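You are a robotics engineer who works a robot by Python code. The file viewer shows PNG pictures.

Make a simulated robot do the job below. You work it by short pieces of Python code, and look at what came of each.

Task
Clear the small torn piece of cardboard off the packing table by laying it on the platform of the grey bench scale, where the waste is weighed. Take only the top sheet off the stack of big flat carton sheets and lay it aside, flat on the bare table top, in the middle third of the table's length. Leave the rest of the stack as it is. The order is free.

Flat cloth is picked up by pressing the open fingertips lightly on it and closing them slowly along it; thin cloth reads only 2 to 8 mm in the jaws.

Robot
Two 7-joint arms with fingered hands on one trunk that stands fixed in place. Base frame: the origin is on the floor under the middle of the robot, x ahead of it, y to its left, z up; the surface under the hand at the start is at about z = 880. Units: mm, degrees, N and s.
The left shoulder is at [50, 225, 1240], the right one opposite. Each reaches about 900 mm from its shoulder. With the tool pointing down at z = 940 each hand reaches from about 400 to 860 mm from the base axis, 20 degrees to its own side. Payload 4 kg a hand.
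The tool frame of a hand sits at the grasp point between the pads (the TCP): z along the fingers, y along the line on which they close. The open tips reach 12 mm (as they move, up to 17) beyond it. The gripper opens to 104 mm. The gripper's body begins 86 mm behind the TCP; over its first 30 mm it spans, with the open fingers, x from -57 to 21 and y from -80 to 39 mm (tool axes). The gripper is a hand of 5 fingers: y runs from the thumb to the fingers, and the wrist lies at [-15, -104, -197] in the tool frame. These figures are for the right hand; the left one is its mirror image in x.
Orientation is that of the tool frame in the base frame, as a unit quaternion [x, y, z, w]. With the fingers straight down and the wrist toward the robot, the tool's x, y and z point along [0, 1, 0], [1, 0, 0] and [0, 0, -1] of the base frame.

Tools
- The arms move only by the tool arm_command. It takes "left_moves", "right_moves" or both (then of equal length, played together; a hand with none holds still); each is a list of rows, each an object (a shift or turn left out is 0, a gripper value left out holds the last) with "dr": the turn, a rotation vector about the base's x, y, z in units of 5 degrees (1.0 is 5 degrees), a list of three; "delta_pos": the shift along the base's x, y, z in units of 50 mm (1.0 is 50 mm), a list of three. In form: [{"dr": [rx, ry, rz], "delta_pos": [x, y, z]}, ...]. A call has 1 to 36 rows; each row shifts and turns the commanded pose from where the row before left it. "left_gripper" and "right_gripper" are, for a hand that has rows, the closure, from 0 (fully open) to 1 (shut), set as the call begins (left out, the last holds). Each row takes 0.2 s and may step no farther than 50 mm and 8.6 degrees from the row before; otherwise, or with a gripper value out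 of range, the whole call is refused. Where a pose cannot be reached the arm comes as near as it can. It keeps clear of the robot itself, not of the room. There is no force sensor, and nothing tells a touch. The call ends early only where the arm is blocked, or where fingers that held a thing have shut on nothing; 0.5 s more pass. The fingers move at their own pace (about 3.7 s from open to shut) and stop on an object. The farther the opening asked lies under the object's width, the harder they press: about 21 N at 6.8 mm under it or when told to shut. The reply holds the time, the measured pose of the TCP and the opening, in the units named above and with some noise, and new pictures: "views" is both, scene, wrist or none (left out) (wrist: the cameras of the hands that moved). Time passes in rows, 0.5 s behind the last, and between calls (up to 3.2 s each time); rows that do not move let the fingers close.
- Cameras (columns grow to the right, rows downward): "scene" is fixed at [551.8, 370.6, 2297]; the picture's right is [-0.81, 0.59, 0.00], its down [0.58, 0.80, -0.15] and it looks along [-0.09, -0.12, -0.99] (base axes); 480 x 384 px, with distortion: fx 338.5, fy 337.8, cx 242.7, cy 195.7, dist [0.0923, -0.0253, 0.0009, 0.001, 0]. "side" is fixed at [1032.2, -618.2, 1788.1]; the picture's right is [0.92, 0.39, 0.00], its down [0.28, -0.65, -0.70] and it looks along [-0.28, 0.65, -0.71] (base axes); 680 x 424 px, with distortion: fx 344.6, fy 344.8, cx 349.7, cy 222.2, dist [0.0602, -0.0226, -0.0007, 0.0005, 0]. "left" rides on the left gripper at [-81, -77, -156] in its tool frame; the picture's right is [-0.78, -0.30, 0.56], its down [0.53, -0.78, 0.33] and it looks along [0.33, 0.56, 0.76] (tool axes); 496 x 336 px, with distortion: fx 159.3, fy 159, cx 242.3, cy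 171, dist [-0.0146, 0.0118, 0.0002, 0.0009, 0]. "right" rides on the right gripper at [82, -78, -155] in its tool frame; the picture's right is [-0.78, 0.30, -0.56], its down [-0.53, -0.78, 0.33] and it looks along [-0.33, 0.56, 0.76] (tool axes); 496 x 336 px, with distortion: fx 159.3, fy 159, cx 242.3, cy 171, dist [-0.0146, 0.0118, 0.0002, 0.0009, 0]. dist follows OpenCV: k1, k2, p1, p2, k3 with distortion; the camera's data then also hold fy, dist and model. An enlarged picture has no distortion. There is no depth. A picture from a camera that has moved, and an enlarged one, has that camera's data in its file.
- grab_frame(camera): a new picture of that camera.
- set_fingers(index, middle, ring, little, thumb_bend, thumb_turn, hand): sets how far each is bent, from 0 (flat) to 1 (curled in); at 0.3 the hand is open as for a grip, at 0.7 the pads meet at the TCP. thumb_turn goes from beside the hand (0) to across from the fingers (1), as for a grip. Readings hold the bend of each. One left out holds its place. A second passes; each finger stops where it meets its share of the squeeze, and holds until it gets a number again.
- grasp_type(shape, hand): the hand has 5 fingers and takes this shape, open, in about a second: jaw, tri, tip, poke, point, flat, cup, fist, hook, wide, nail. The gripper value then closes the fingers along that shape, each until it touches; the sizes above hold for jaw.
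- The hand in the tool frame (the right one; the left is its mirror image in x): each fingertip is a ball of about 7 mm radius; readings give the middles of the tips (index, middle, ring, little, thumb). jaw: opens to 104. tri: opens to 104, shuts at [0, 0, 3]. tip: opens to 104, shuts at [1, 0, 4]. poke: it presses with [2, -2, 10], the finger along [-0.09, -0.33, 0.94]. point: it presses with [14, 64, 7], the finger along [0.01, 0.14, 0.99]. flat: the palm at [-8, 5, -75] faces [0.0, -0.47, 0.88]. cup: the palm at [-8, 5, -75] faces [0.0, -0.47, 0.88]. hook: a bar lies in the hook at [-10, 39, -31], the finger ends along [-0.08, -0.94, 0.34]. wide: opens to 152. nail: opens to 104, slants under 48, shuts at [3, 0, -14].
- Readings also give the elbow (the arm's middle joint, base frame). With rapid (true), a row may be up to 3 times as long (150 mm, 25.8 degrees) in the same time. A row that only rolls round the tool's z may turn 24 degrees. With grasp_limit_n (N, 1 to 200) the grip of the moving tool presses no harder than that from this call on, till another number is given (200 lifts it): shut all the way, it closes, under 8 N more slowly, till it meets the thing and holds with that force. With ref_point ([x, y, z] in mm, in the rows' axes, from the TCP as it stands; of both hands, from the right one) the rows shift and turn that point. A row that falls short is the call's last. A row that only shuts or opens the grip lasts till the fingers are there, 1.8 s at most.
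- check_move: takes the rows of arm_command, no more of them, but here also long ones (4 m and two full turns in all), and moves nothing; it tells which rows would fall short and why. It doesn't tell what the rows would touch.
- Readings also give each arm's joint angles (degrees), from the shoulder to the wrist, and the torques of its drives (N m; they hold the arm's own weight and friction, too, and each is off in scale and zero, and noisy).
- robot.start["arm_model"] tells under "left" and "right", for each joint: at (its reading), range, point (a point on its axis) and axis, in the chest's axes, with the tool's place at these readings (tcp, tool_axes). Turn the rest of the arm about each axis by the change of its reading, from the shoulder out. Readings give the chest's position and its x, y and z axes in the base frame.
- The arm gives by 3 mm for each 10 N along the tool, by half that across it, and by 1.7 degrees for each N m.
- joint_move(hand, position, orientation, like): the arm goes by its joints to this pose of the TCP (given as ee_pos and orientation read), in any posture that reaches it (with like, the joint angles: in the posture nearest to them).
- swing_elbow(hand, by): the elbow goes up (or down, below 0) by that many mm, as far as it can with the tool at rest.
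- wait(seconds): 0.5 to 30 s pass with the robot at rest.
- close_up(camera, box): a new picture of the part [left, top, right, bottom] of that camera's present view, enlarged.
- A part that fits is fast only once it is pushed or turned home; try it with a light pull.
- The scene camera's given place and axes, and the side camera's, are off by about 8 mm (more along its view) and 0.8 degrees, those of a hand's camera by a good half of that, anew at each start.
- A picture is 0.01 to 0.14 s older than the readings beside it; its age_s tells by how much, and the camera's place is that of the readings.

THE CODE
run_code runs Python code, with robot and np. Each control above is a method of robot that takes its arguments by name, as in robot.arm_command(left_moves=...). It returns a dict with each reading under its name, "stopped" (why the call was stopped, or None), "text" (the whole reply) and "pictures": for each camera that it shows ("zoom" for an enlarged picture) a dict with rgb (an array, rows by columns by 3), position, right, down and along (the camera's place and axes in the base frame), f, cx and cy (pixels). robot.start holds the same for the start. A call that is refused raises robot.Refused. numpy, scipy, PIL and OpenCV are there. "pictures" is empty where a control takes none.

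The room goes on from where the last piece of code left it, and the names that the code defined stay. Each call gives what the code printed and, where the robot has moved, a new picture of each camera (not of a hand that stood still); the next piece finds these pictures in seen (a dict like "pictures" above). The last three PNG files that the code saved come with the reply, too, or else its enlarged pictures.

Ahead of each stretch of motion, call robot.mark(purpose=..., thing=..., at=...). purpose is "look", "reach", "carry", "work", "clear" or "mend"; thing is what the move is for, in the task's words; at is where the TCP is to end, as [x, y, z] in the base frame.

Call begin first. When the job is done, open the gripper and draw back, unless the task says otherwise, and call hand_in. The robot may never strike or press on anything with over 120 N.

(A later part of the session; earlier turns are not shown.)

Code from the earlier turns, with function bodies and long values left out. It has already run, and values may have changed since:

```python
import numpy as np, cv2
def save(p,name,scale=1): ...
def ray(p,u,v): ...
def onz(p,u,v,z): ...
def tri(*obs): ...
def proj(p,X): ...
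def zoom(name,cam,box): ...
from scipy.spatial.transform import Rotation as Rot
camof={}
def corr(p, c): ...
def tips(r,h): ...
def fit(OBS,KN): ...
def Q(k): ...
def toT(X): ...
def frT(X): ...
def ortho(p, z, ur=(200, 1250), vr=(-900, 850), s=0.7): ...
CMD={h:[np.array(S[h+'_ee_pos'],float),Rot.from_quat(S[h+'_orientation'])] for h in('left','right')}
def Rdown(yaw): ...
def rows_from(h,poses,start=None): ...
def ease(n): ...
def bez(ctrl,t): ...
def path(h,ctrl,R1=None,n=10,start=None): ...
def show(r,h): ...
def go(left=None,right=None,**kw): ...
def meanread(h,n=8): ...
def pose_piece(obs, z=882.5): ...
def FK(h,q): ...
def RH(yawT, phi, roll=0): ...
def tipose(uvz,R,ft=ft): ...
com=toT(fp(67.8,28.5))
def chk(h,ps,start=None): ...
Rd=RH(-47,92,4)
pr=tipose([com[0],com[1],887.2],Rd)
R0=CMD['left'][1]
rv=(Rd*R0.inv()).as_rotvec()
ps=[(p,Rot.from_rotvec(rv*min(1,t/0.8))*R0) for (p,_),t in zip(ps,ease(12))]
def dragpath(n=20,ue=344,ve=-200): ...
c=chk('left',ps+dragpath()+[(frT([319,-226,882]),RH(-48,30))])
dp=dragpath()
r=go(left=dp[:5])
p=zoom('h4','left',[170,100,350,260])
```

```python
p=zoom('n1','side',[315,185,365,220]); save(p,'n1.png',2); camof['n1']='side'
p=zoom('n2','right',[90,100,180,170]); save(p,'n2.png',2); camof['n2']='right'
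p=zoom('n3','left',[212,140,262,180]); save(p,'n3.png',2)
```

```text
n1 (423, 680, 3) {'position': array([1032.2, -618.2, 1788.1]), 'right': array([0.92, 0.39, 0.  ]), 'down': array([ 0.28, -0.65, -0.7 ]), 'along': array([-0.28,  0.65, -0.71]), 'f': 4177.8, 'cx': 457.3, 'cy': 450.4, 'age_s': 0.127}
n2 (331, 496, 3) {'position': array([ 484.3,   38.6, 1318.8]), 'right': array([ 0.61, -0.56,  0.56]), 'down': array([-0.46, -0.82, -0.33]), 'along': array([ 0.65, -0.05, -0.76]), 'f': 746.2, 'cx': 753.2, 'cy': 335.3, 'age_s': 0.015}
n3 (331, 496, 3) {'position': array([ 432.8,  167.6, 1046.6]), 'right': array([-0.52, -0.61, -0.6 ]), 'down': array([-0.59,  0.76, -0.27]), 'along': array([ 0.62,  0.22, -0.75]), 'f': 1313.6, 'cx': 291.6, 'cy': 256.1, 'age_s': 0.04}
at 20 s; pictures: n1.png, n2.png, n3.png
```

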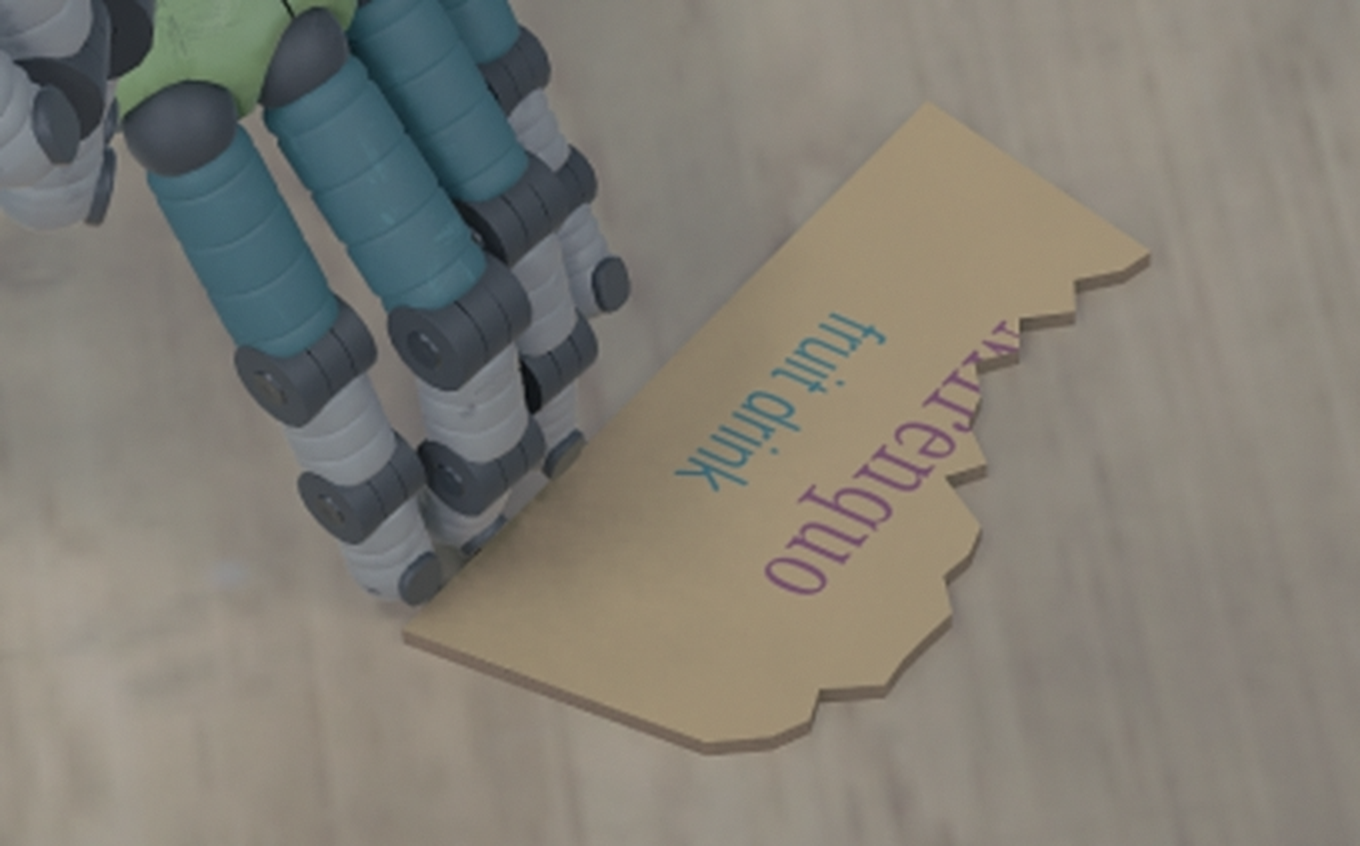

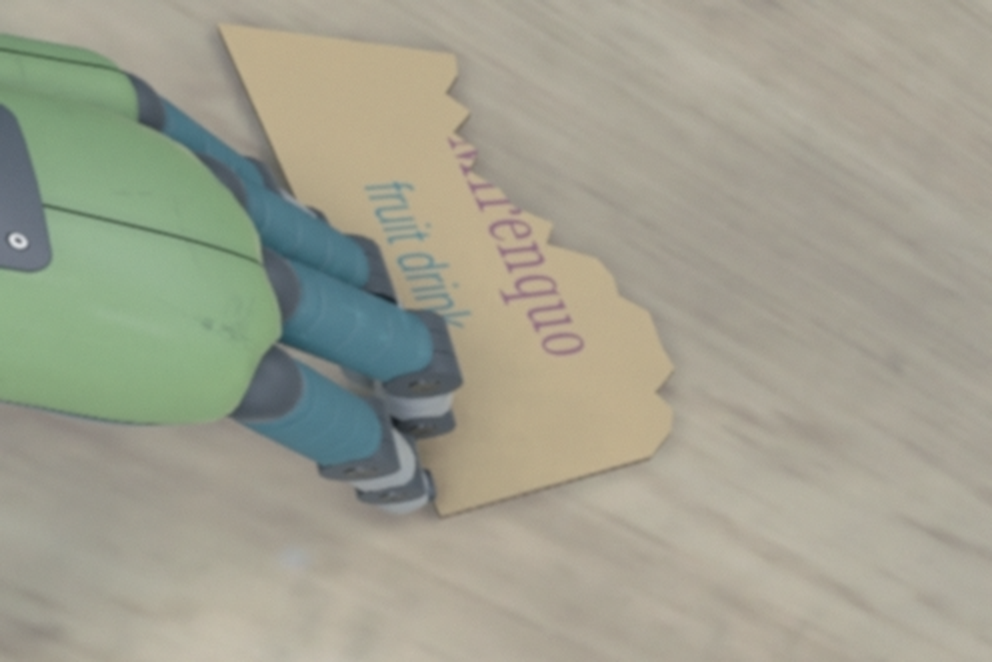

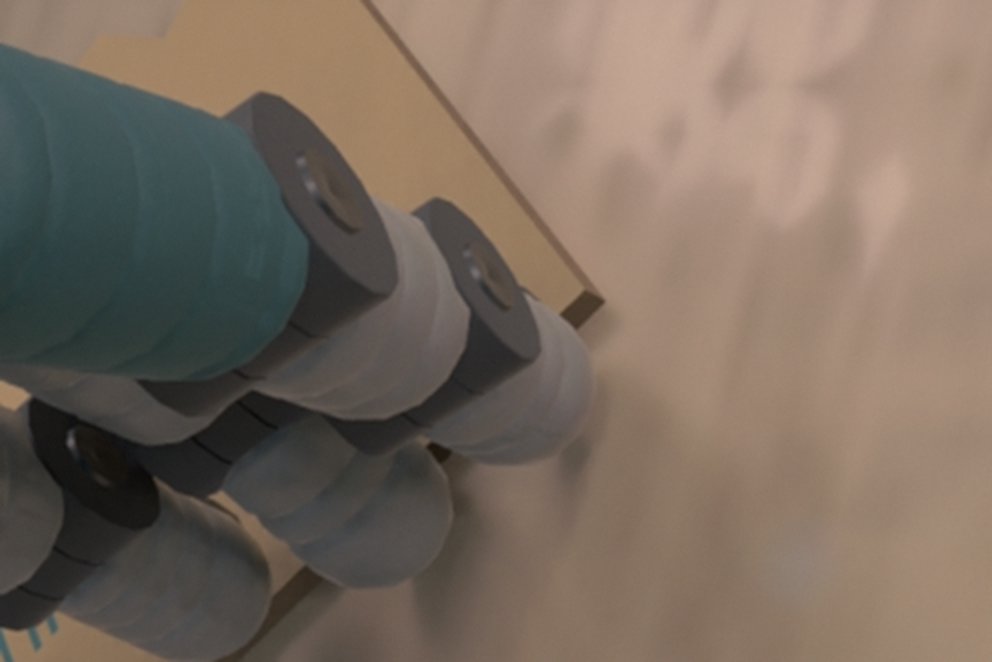

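```python
fp,yp=pose_piece([(0,Q('n1'),201,315.5),(1,Q('n1'),464,50.5),(2,Q('n1'),575,126),(0,Q('n2'),220,257),(1,Q('n2'),109.5,11.5),(2,Q('n2'),228,26.5)],z=882)
com=toT(fp(67.8,28.5))
Rd=RH(-45,63,3)
ft=np.array([2.5,59,3.5]); zp=885.5
pr=tipose([com[0],com[1],zp],Rd,ft)
t0=toT(CMD['left'][0]+CMD['left'][1].apply(ft)); R0=CMD['left'][1]; rv=(Rd*R0.inv()).as_rotvec()
ps=[tipose(bez([t0,t0+[0,0,30],[com[0],com[1],zp+32],[com[0],com[1],zp]],t),Rot.from_rotvec(rv*np.clip((t-0.05)/0.8,0,1))*R0,ft) for t in ease(10)]
def dragpath(n=20,ue=345,ve=-190):
    return [tipose([com[0]+(ue-com[0])*t,com[1]+(ve-com[1])*t,zp],RH(-45-3*t,63,3),ft) for t in ease(n)]
for ve in (-190,-160): print(ve,chk('left',ps+dragpath(ve=ve)+[(frT([319,ve-26,882]),RH(-48,30))]))
robot.mark(purpose='mend',thing='small torn piece of cardboard',at=[float(a) for a in pr[0]])
r=robot.set_fingers(thumb_turn=0.15,hand='left'); show(r,'left')
print('thumb height at press',pr[0][2]+Rd.apply(r['left_fingertips'][4])[2])
```

```text
res [0.21 0.33 0.15 0.23 0.4  0.78]
yaw T -40.86053349279492 com T [675.65 -89.2  882.  ] A [ 609.74 -121.83  882.  ] B [707.54  -8.76 882.  ]
-190 every row is in reach
-160 every row is in reach
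t 20.9 stopped None
left pos [526.6, 235.2, 894.8] cmd [528.22 234.66 892.85] rot err [ 0.13  0.06 -0.24] open 103.8
 bend [0.31, 0.3, 0.3, 0.3, 0.33, 0.94] tips [[-5.9, 58.0, 2.1], [11.1, 58.6, 3.5], [26.7, 59.5, -1.0], [42.4, 57.2, -19.1], [-7.8, -59.8, 2.2]]
 q [34.2, 50.7, -44.7, 112.3, 39.1, -69.7, 29.3] tau [8.12, 4.86, 10.22, 3.61, -0.43, 0.85, 0.04] elbow [192.3, 486.0, 1053.8]
thumb height at press 832.2575041119228
at 21 s; pictures: scene, left, side
```

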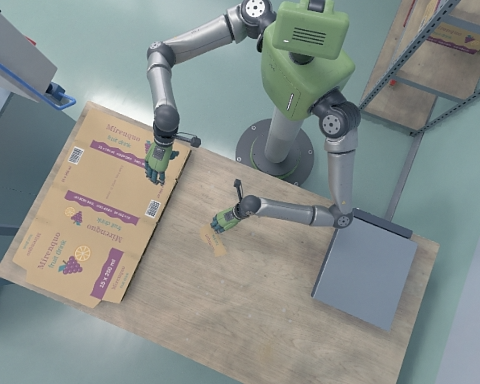

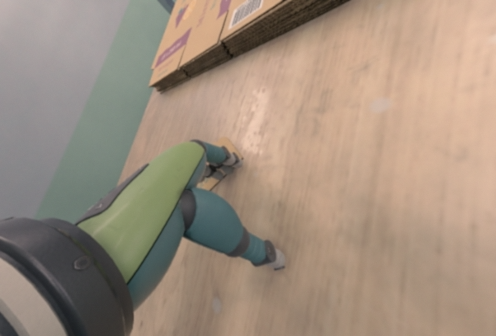

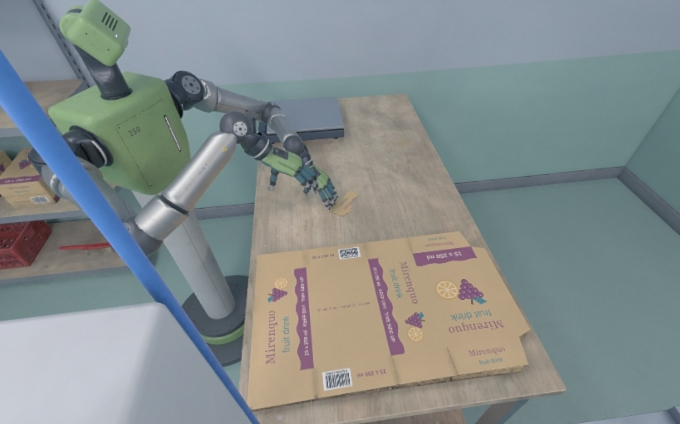

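```python
R0=CMD['left'][1]
ps=[tipose(bez([t0,t0+[0,0,30],[com[0],com[1],zp+28]],t),R0,ft) for t in ease(6)]
r=go(left=ps,grasp_limit_n=12)
print('thumb height at press',pr[0][2]+Rd.apply(r['left_fingertips'][4])[2])
```

```text
t 22.6 stopped None
left pos [568.8, 282.3, 919.8] cmd [569.82 281.69 918.87] rot err [ 0.04 -0.   -0.25] open 104.2
 bend [0.31, 0.3, 0.3, 0.3, 0.34, 0.95] tips [[-5.9, 58.0, 2.1], [11.1, 58.6, 3.5], [26.7, 59.5, -1.0], [42.4, 57.2, -19.1], [-13.9, -60.0, 1.3]]
 q [39.7, 52.7, -43.1, 104.1, 47.8, -67.6, 20.6] tau [8.51, 5.72, 11.32, 3.48, -0.39, 0.96, 0.02] elbow [204.5, 493.8, 1078.1]
thumb height at press 832.6483880021754
at 23 s; pictures: scene, left, side
```

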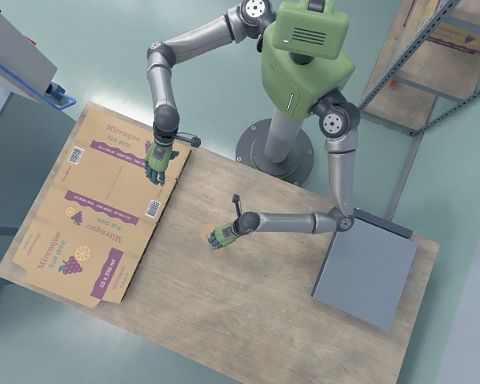

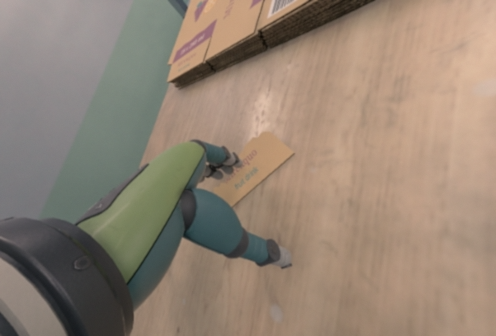

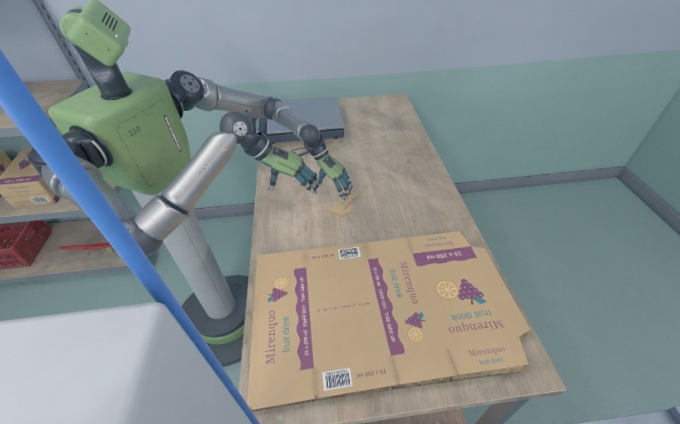

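```python
r=robot.set_fingers(thumb_turn=0.1,thumb_bend=0.3,hand='left'); show(r,'left'); print(r['text'][-300:])
print('thumb height at press',pr[0][2]+Rd.apply(r['left_fingertips'][4])[2])
```

```text
t 23.9 stopped None
left pos [568.5, 282.4, 919.5] cmd [569.82 281.69 918.87] rot err [ 0.13  0.06 -0.24] open 105.3
 bend [0.31, 0.3, 0.3, 0.3, 0.3, 0.85] tips [[-5.9, 58.0, 2.1], [11.1, 58.6, 3.5], [26.7, 59.5, -1.0], [42.4, 57.2, -19.1], [-19.9, -61.4, 0.9]]
 q [39.6, 52.7, -43.1, 104.2, 47.7, -67.6, 20.7] tau [8.83, 5.18, 11.14, 3.28, -0.33, 0.9, 0.01] elbow [204.2, 496.7, 1079.5]
, -18.7], [-0.3, -59.6, 2.0]]
right_joint angles: [81.5, 19.1, -57.8, 93.1, 58.1, -90.6, 36.6]
right_joint torques: [19.14, -0.46, 6.85, 0.66, -0.45, 0.82, -0.02]
right_elbow: [385.8, -326.5, 1200.7]
chest position: [-0.3, -0.3, 1240.5]
chest axes: [[1.0, 0.0, 0.0], [0.0, 1.0, 0.0], [0.0, 0.0, 1.0]]
thumb height at press 832.0555707868501
at 24 s; pictures: scene, side
```

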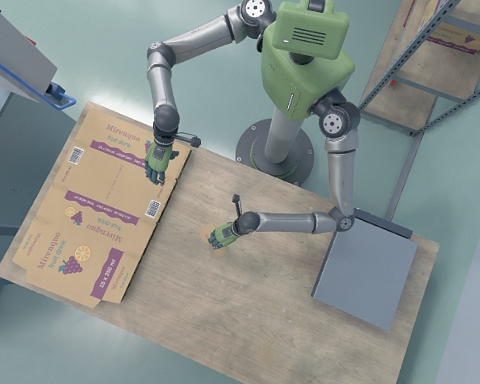

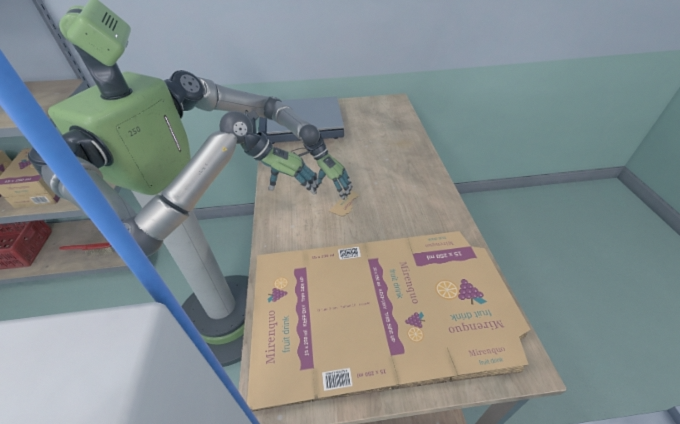

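```python
r=robot.grasp_type(shape='flat',hand='left'); show(r,'left')
FT=np.array(r['left_fingertips'])
for phi in (100,90,80):
  for roll in (0,4): print(phi,roll,RH(0,phi,roll).apply(FT)[:,2])
p=zoom('n1','side',[290,150,380,225]); save(p,'n1.png',2)
```

```text
t 24.8 stopped None
left pos [568.6, 282.3, 919.6] cmd [569.82 281.69 918.87] rot err [0.13 0.05 0.01] open 96.0
 bend [0.01, 0.04, 0.01, 0.04, 0.33, 0.13] tips [[-12.3, 94.8, -23.5], [10.1, 100.5, -15.3], [32.2, 97.3, -22.1], [54.2, 72.9, -32.9], [-48.9, 52.3, -44.8]]
 q [39.6, 52.7, -43.1, 104.2, 47.7, -67.6, 20.7] tau [8.69, 5.51, 11.39, 3.24, -0.37, 1.15, 0.0] elbow [204.2, 496.7, 1079.5]
100 0 [ 6.68 -2.38  4.87 19.74 35.04]
100 4 [ 5.81 -1.67  7.1  23.47 31.54]
90 0 [23.5 15.3 22.1 32.9 44.8]
90 4 [22.58 15.97 24.29 36.6  41.28]
80 0 [39.6  32.52 38.66 45.06 53.2 ]
80 4 [38.65 33.14 40.81 48.73 49.66]
n1 (423, 680, 3) {'position': array([1032.2, -618.2, 1788.1]), 'right': array([0.92, 0.39, 0.  ]), 'down': array([ 0.28, -0.65, -0.7 ]), 'along': array([-0.28,  0.65, -0.71]), 'f': 1952.4, 'cx': 422.9, 'cy': 407.3, 'age_s': 0.079}
at 25 s; pictures: scene, left, side, n1.png
```

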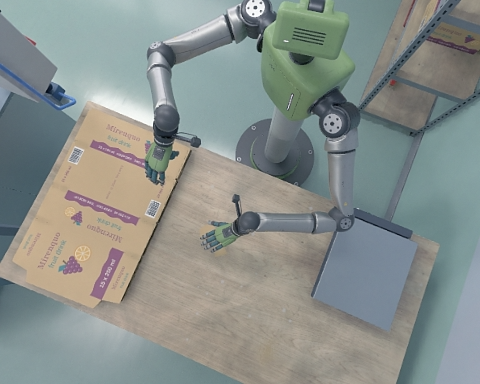

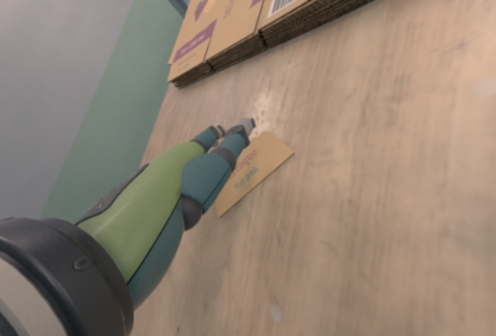

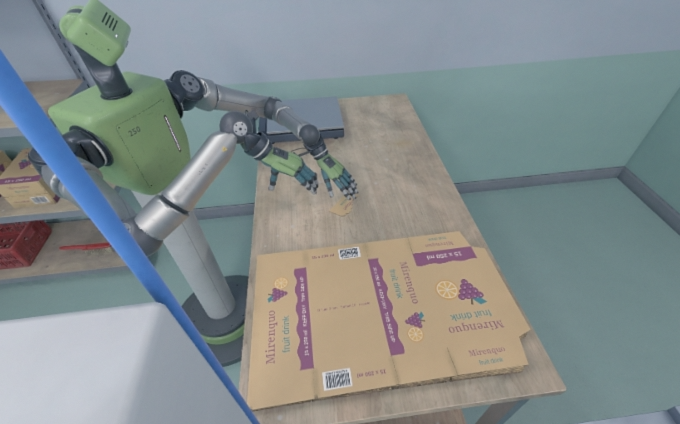

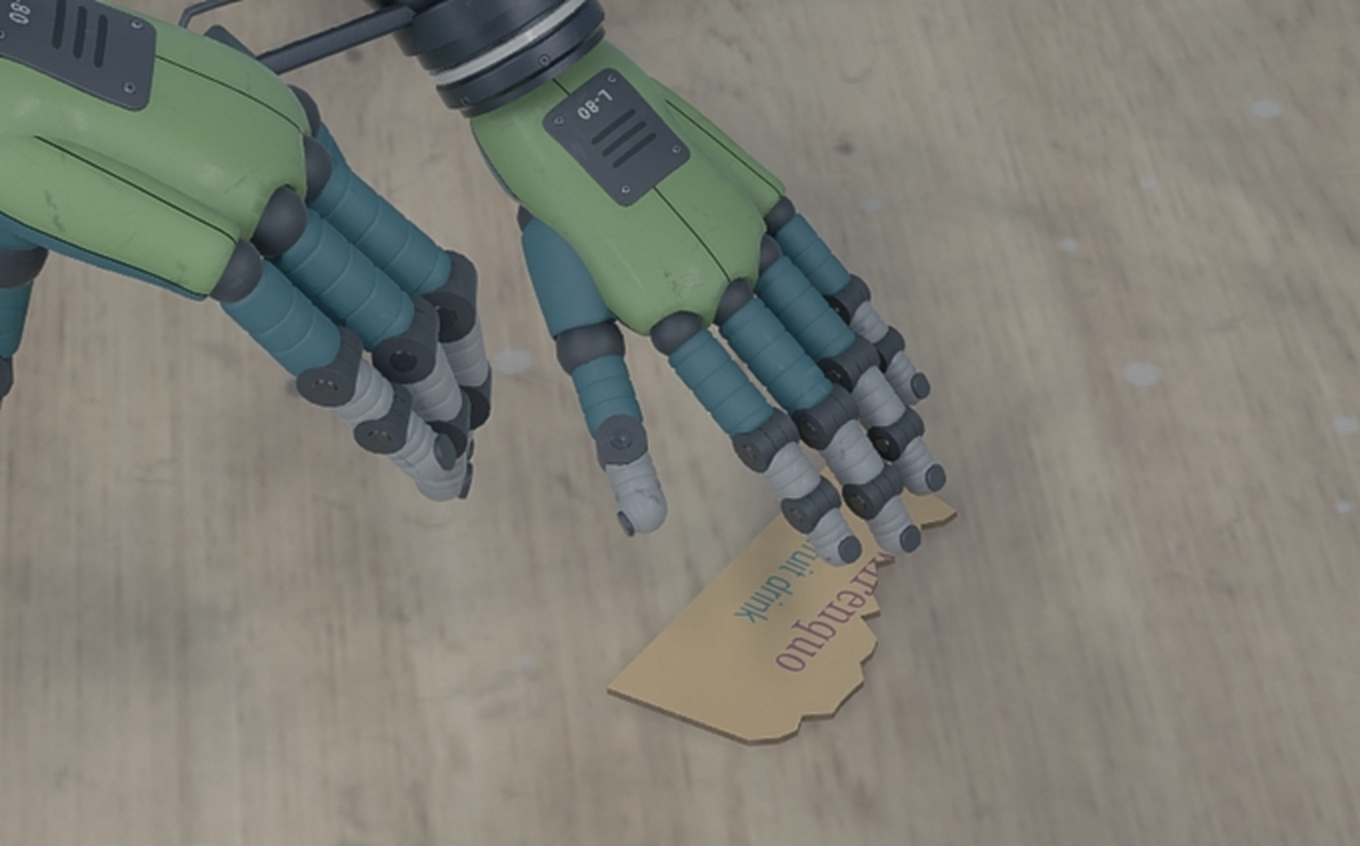

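```python
Rd=RH(-45,80,-10)
ft=FT[1:3].mean(0)
tgt=com+np.array([np.cos(np.radians(yp+90)),np.sin(np.radians(yp+90)),0])*7
pr=tipose([tgt[0],tgt[1],899],Rd,ft)
def dragpath(n=20,ue=346,ve=-170,yaw=-45):
    d=np.array([ue-com[0],ve-com[1]])
    return [tipose([tgt[0]+d[0]*t,tgt[1]+d[1]*t,zp],Rd,ft) for t in ease(n)]
ps=path('left',[pr[0]],Rd,n=6)
c=chk('left',ps+dragpath()+[(frT([319,-196,882]),RH(-48,30))]); print(c)
if c.startswith('every'):
    r=go(left=ps); FT=np.array(r['left_fingertips']); print(toT(tips(r,'left')))
```

```text
left hand would fall short: row 25, 26, 27 (row 25: the arm would meet the robot's body; short by 6.0 mm and 0.0 degrees; another posture of the arm reaches the last pose)
at 25 s; pictures: scene, side
```

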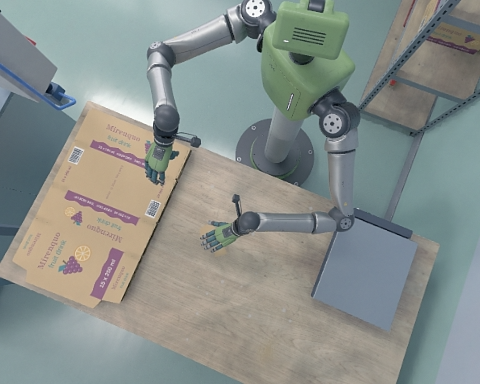

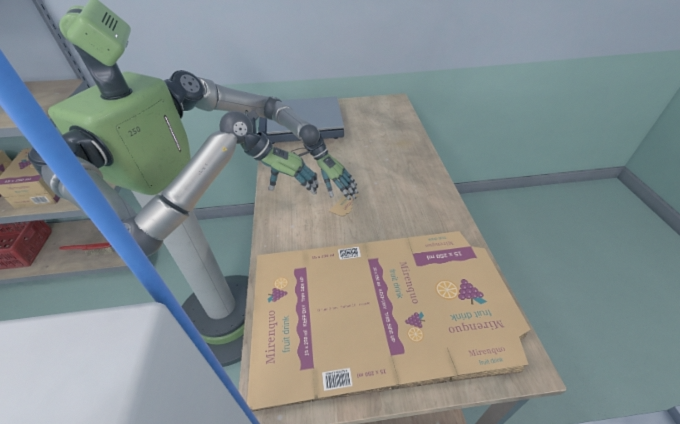

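```python
def hd(y): return np.array([np.cos(np.radians(y)),np.sin(np.radians(y)),0])
for yaw in (-50,-58):
  for ve in (-175,-200):
    for roll in (-10,0):
        Rd=RH(yaw,80,roll)
        pin=np.array([319,ve-26,882])
        ps=[tipose([tgt[0],tgt[1],899],Rd,ft)]+dragpath(n=10,ue=343,ve=ve)+[(frT(pin-hd(yaw)*55+[0,0,5]),RH(yaw,40)),(frT(pin),RH(yaw,30)),(frT(pin+[0,0,80]),RH(yaw,35))]
        print(yaw,ve,roll,chk('left',ps))
```

```text
-50 -175 -10 left hand would fall short: row 12, 13, 14 (row 12: the arm would meet the robot's body; short by 54.0 mm and 38.0 degrees; another posture of the arm reaches the last pose)
-50 -175 0 left hand would fall short: row 11, 12, 13, 14 (row 11: the arm would meet the robot's body; short by 18.0 mm and 0.0 degrees; another posture of the arm reaches the last pose)
-50 -200 -10 every row is in reach
-50 -200 0 left hand would fall short: row 12 (row 12: the arm would meet the robot's body; short by 61.0 mm and 40.0 degrees; another posture of the arm reaches the last pose)
-58 -175 -10 every row is in reach
-58 -175 0 left hand would fall short: row 12, 13 (row 12: the arm would meet the robot's body; short by 61.0 mm and 37.0 degrees; another posture of the arm reaches the last pose)
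-58 -200 -10 every row is in reach
-58 -200 0 every row is in reach
at 25 s; pictures: scene, side
```

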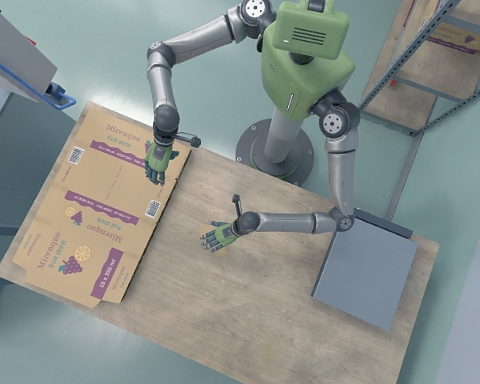

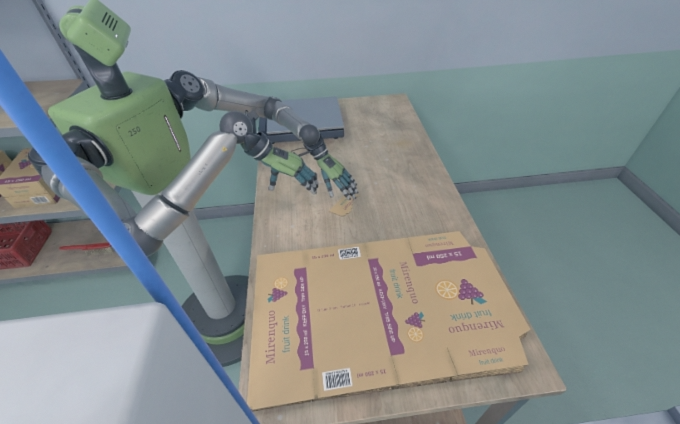

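```python
Rd=RH(-57,82,-10)
pr=tipose([tgt[0],tgt[1],897],Rd,ft)
robot.mark(purpose='mend',thing='small torn piece of cardboard',at=[float(a) for a in pr[0]-[0,0,12]])
r=go(left=path('left',[pr[0]],Rd,n=6)); FT=np.array(r['left_fingertips']); print(toT(tips(r,'left')),'elbow',toT(r['left_elbow']))
```

```text
t 26.3 stopped None
left pos [530.6, 293.8, 870.1] cmd [531.03 292.83 868.88] rot err [ 0.13 -0.21  0.16] open 0.0
 bend [0.0, 0.0, 0.01, 0.03, 0.32, 0.0] tips [[-12.8, 96.7, -25.8], [10.7, 106.1, -19.5], [32.6, 97.0, -24.7], [54.2, 72.9, -32.9], [-40.7, 57.0, -46.7]]
 q [23.6, 62.2, -38.3, 101.7, 72.1, -39.0, 0.8] tau [7.19, 7.86, 11.9, 3.31, 0.14, 1.34, 0.01] elbow [132.4, 528.5, 1086.1]
[[651.62 -97.64 910.93]
 [675.88 -93.98 902.1 ]
 [689.18 -73.67 902.18]
 [694.   -40.64 903.14]
 [607.64 -75.88 930.53]] elbow [ 383.04  387.46 1086.1 ]
at 26 s; pictures: scene, left, side
```

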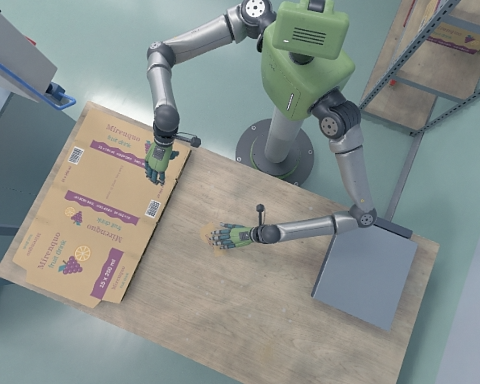

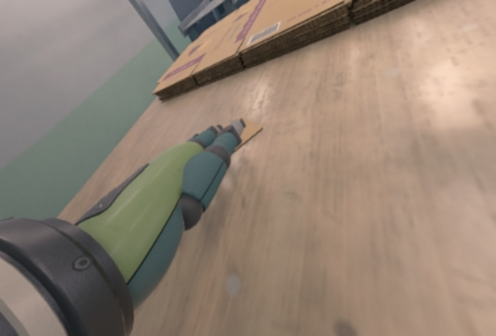

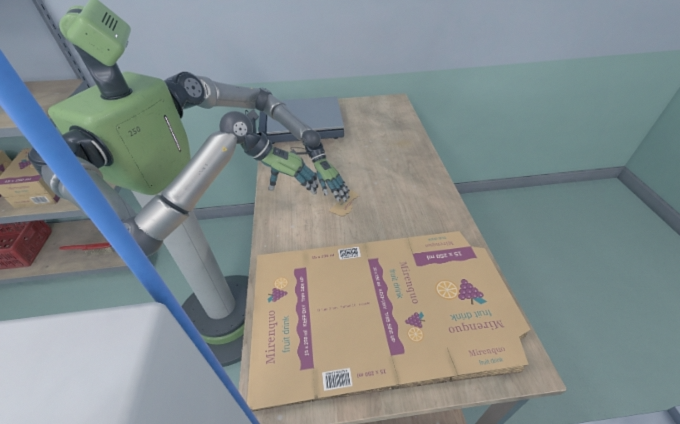

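```python
p0=CMD['left'][0]
r=go(left=path('left',[p0+[0,0,-16]],n=4)); print(toT(tips(r,'left')))
p1=CMD['left'][0].copy()
D=frT([345-com[0],-200-com[1],0])
robot.mark(purpose='mend',thing='small torn piece of cardboard',at=[float(a) for a in p1+D])
r=go(left=[(p1+D*t,Rd) for t in (0.012,0.032,0.06)]); print(toT(tips(r,'left')))
p=zoom('n1','side',[315,185,365,220]); save(p,'n1.png',2)
```

```text
t 27.6 stopped None
left pos [528.5, 294.2, 854.8] cmd [531.03 292.83 852.88] rot err [-0.05 -0.57  0.35] open 0.0
 bend [0.0, 0.0, 0.0, 0.03, 0.32, 0.0] tips [[-12.8, 96.7, -25.8], [10.6, 106.6, -19.9], [32.6, 98.0, -24.7], [54.2, 72.9, -32.9], [-40.7, 57.0, -46.7]]
 q [22.5, 61.3, -38.8, 100.4, 71.6, -37.2, -0.4] tau [5.84, 8.12, 10.08, 3.25, 0.02, 0.8, 0.07] elbow [131.5, 526.5, 1079.2]
[[650.12 -95.84 896.27]
 [674.64 -92.52 887.99]
 [688.2  -72.6  887.67]
 [692.35 -38.74 888.31]
 [606.   -74.11 915.57]]
t 28.7 stopped None
left pos [516.2, 276.6, 856.3] cmd [517.34 277.   852.88] rot err [-0.2  -0.56  0.09] open 0.0
 bend [0.0, 0.0, 0.0, 0.03, 0.32, 0.0] tips [[-12.8, 96.7, -25.8], [10.5, 106.1, -20.2], [33.1, 98.4, -23.5], [54.2, 72.9, -32.9], [-40.7, 57.0, -46.7]]
 q [20.7, 61.8, -38.7, 104.1, 67.4, -36.7, 4.5] tau [5.43, 7.69, 8.6, 3.29, 0.29, 0.34, -0.04] elbow [129.7, 526.3, 1079.7]
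[[ 630.27 -104.84  897.88]
 [ 654.44 -101.23  889.8 ]
 [ 669.01  -82.11  887.98]
 [ 672.74  -47.95  889.74]
 [ 586.28  -82.87  917.2 ]]
n1 (423, 680, 3) {'position': array([1032.2, -618.2, 1788.1]), 'right': array([0.92, 0.39, 0.  ]), 'down': array([ 0.28, -0.65, -0.7 ]), 'along': array([-0.28,  0.65, -0.71]), 'f': 4177.8, 'cx': 457.3, 'cy': 450.4, 'age_s': 0.105}
at 29 s; pictures: scene, left, side, n1.png
```

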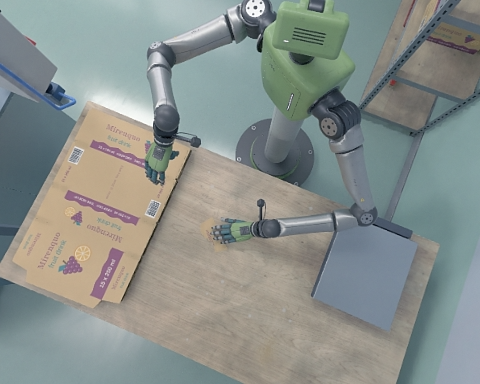

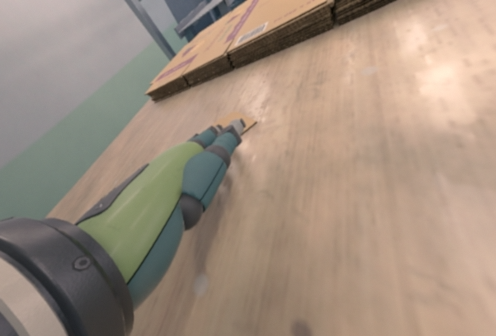

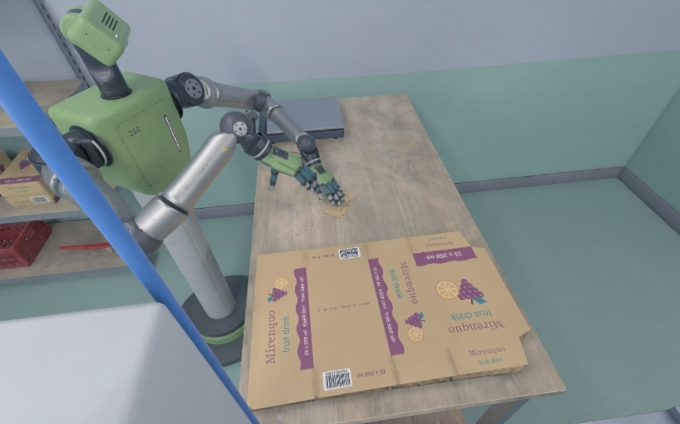

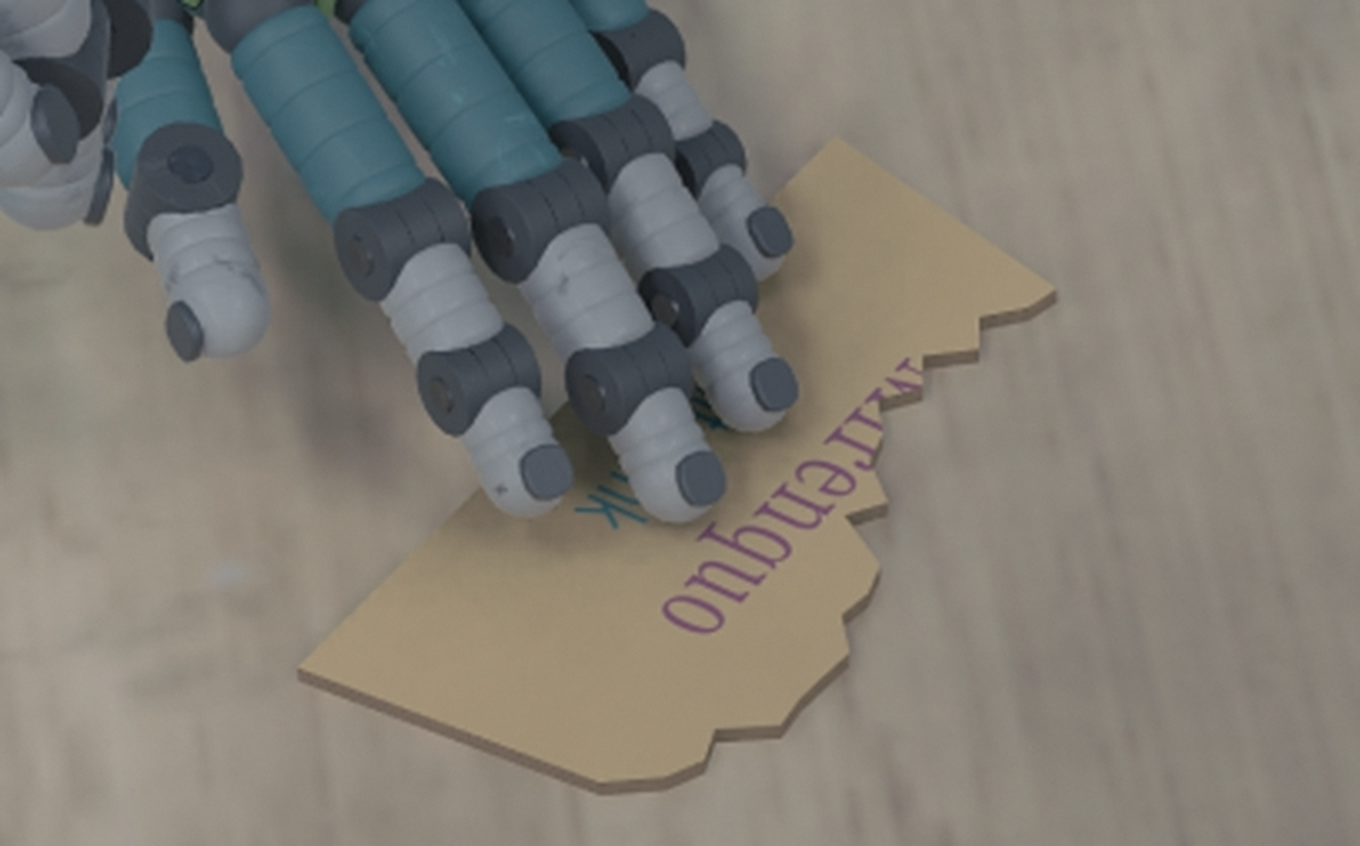

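```python
fp,yp=pose_piece([(0,Q('n1'),148.5,334.5),(1,Q('n1'),419,68),(2,Q('n1'),527.5,145)],z=882)
c1=toT(fp(67.8,28.5)); print(c1-com)
if np.linalg.norm(c1-com)>16.5:
    r=go(left=path('left',[p1+D*0.5],n=10)); print(toT(tips(r,'left')))
    p=zoom('n1','side',[270,185,350,245]); save(p,'n1.png',2)
```

```text
res [0.15 0.26 0.12]
yaw T -41.21070745399581 com T [658.93 -95.72 882.  ] A [ 592.83 -127.95  882.  ] B [691.32 -15.48 882.  ]
[-16.71  -6.52   0.  ]
t 31.4 stopped None
left pos [417.9, 162.5, 856.3] cmd [416.94 160.97 852.88] rot err [-0.24 -0.72  0.11] open 0.0
 bend [0.0, 0.0, 0.0, 0.02, 0.32, 0.0] tips [[-12.8, 96.7, -25.8], [11.2, 106.0, -19.2], [31.7, 97.0, -24.0], [53.9, 74.5, -33.2], [-40.7, 57.0, -46.7]]
 q [7.4, 54.9, -36.6, 126.4, 33.0, -46.9, 32.8] tau [3.45, 5.64, 5.27, 3.89, 0.29, 0.39, -0.02] elbow [93.7, 504.5, 1034.5]
[[ 487.51 -152.9   898.13]
 [ 512.16 -149.06  888.98]
 [ 524.35 -129.68  888.78]
 [ 530.65  -97.41  890.54]
 [ 443.47 -130.9   917.32]]
n1 (423, 680, 3) {'position': array([1032.2, -618.2, 1788.1]), 'right': array([0.92, 0.39, 0.  ]), 'down': array([ 0.28, -0.65, -0.7 ]), 'along': array([-0.28,  0.65, -0.71]), 'f': 2435.2, 'cx': 619.4, 'cy': 262.4, 'age_s': 0.068}
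at 32 s; pictures: scene, left, side, n1.png
```

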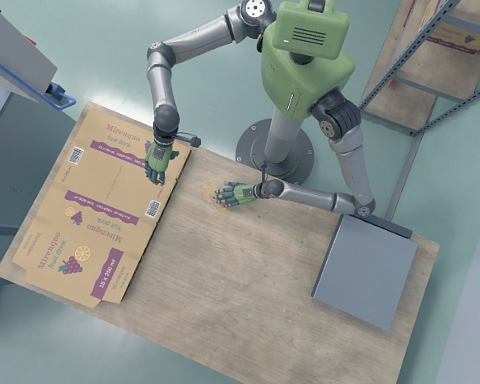

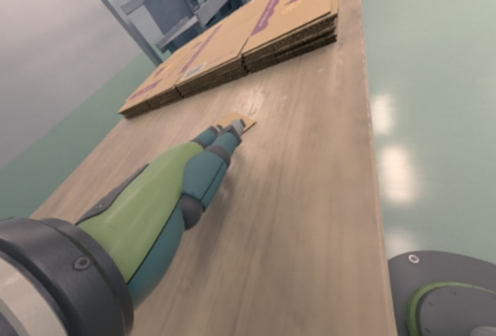

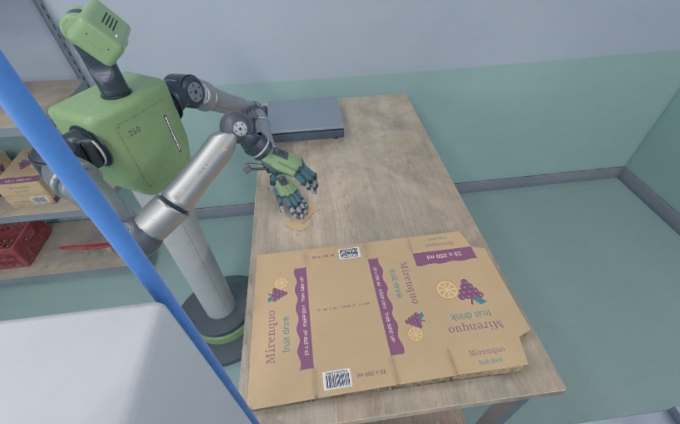

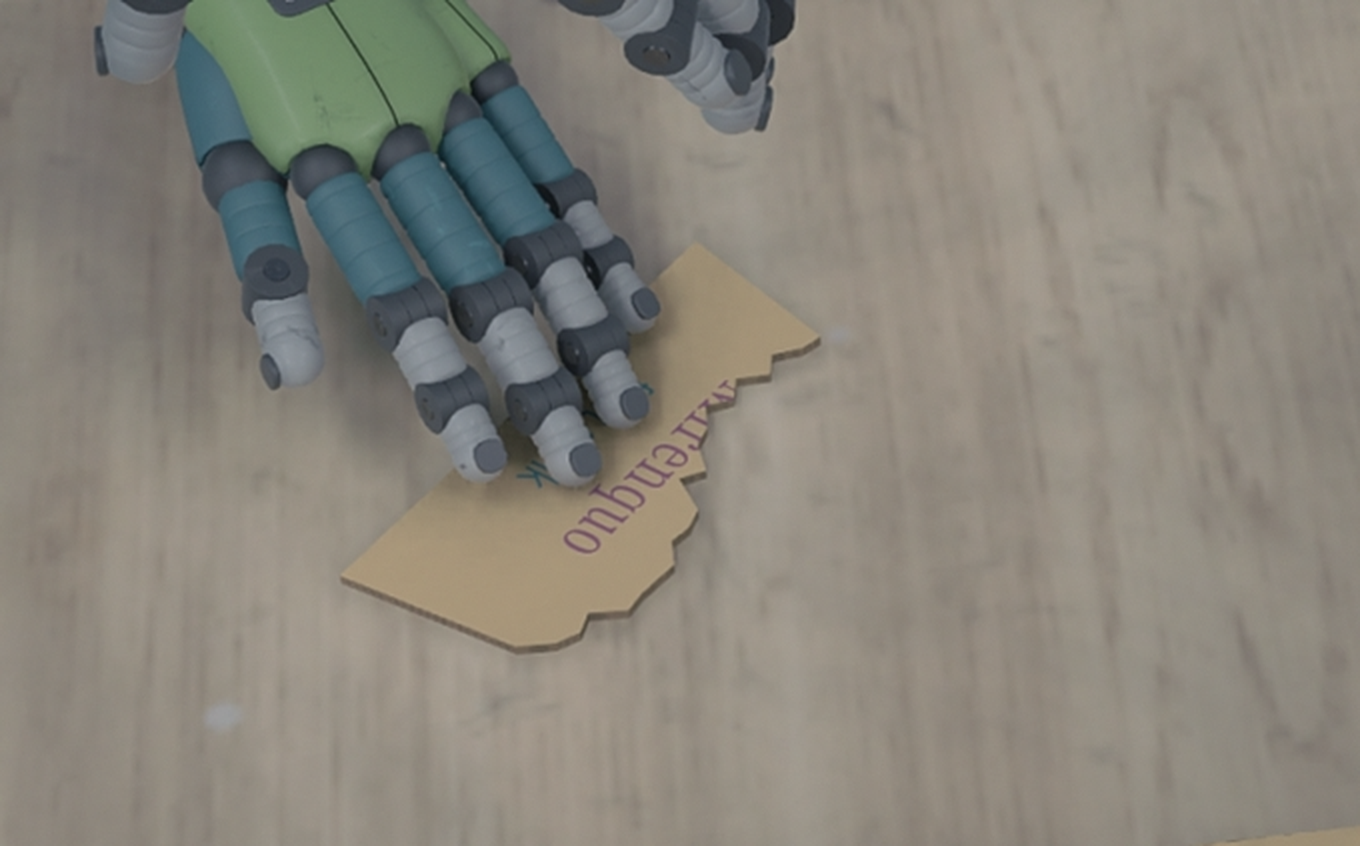

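```python
fp,yp=pose_piece([(0,Q('n1'),170,287.5),(1,Q('n1'),348,120.5),(2,Q('n1'),409.5,168.5)],z=882)
c1=toT(fp(67.8,28.5))
p2=CMD['left'][0]+frT([345-c1[0],-200-c1[1],0])
ps=path('left',[p2],n=10); c=chk('left',ps); print(c)
if c.startswith('every'):
    r=go(left=ps); print(toT(tips(r,'left')),toT(r['left_elbow']))
    p=zoom('n1','side',[215,200,295,260]); save(p,'n1.png',2)
    p=zoom('n2','right',[40,240,160,336]); save(p,'n2.png',2)
```

```text
res [0.19 0.33 0.35]
yaw T -40.79366866720346 com T [ 516.35 -143.57  882.  ] A [ 450.47 -176.28  882.  ] B [548.15 -63.09 882.  ]
every row is in reach
t 34.3 stopped None
left pos [298.7, 26.5, 856.0] cmd [298.2   25.16 852.88] rot err [-0.24 -0.72  0.11] open 0.0
 bend [0.0, 0.0, 0.0, 0.03, 0.32, 0.0] tips [[-12.8, 96.7, -25.8], [9.8, 105.8, -19.4], [32.4, 96.9, -22.5], [53.5, 72.3, -33.1], [-39.9, 57.0, -46.8]]
 q [-3.3, 33.3, -50.2, 139.1, -1.6, -67.2, 40.8] tau [1.63, 2.28, 1.86, 5.08, 0.24, 0.52, -0.01] elbow [49.1, 403.6, 939.0]
[[ 315.67 -209.26  897.83]
 [ 339.06 -205.96  889.08]
 [ 352.94 -185.91  886.88]
 [ 357.24 -152.22  889.88]
 [ 272.3  -186.81  916.98]] [247.75 322.37 939.  ]
n1 (423, 680, 3) {'position': array([1032.2, -618.2, 1788.1]), 'right': array([0.92, 0.39, 0.  ]), 'down': array([ 0.28, -0.65, -0.7 ]), 'along': array([-0.28,  0.65, -0.71]), 'f': 2435.2, 'cx': 1005.1, 'cy': 156.6, 'age_s': 0.102}
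n2 (331, 496, 3) {'position': array([ 484.2,   38.7, 1318.8]), 'right': array([ 0.61, -0.56,  0.56]), 'down': array([-0.46, -0.82, -0.33]), 'along': array([ 0.65, -0.05, -0.76]), 'f': 544.8, 'cx': 732.1, 'cy': -234.1, 'age_s': 0.024}
at 34 s; pictures: scene, left, side, n1.png, n2.png
```

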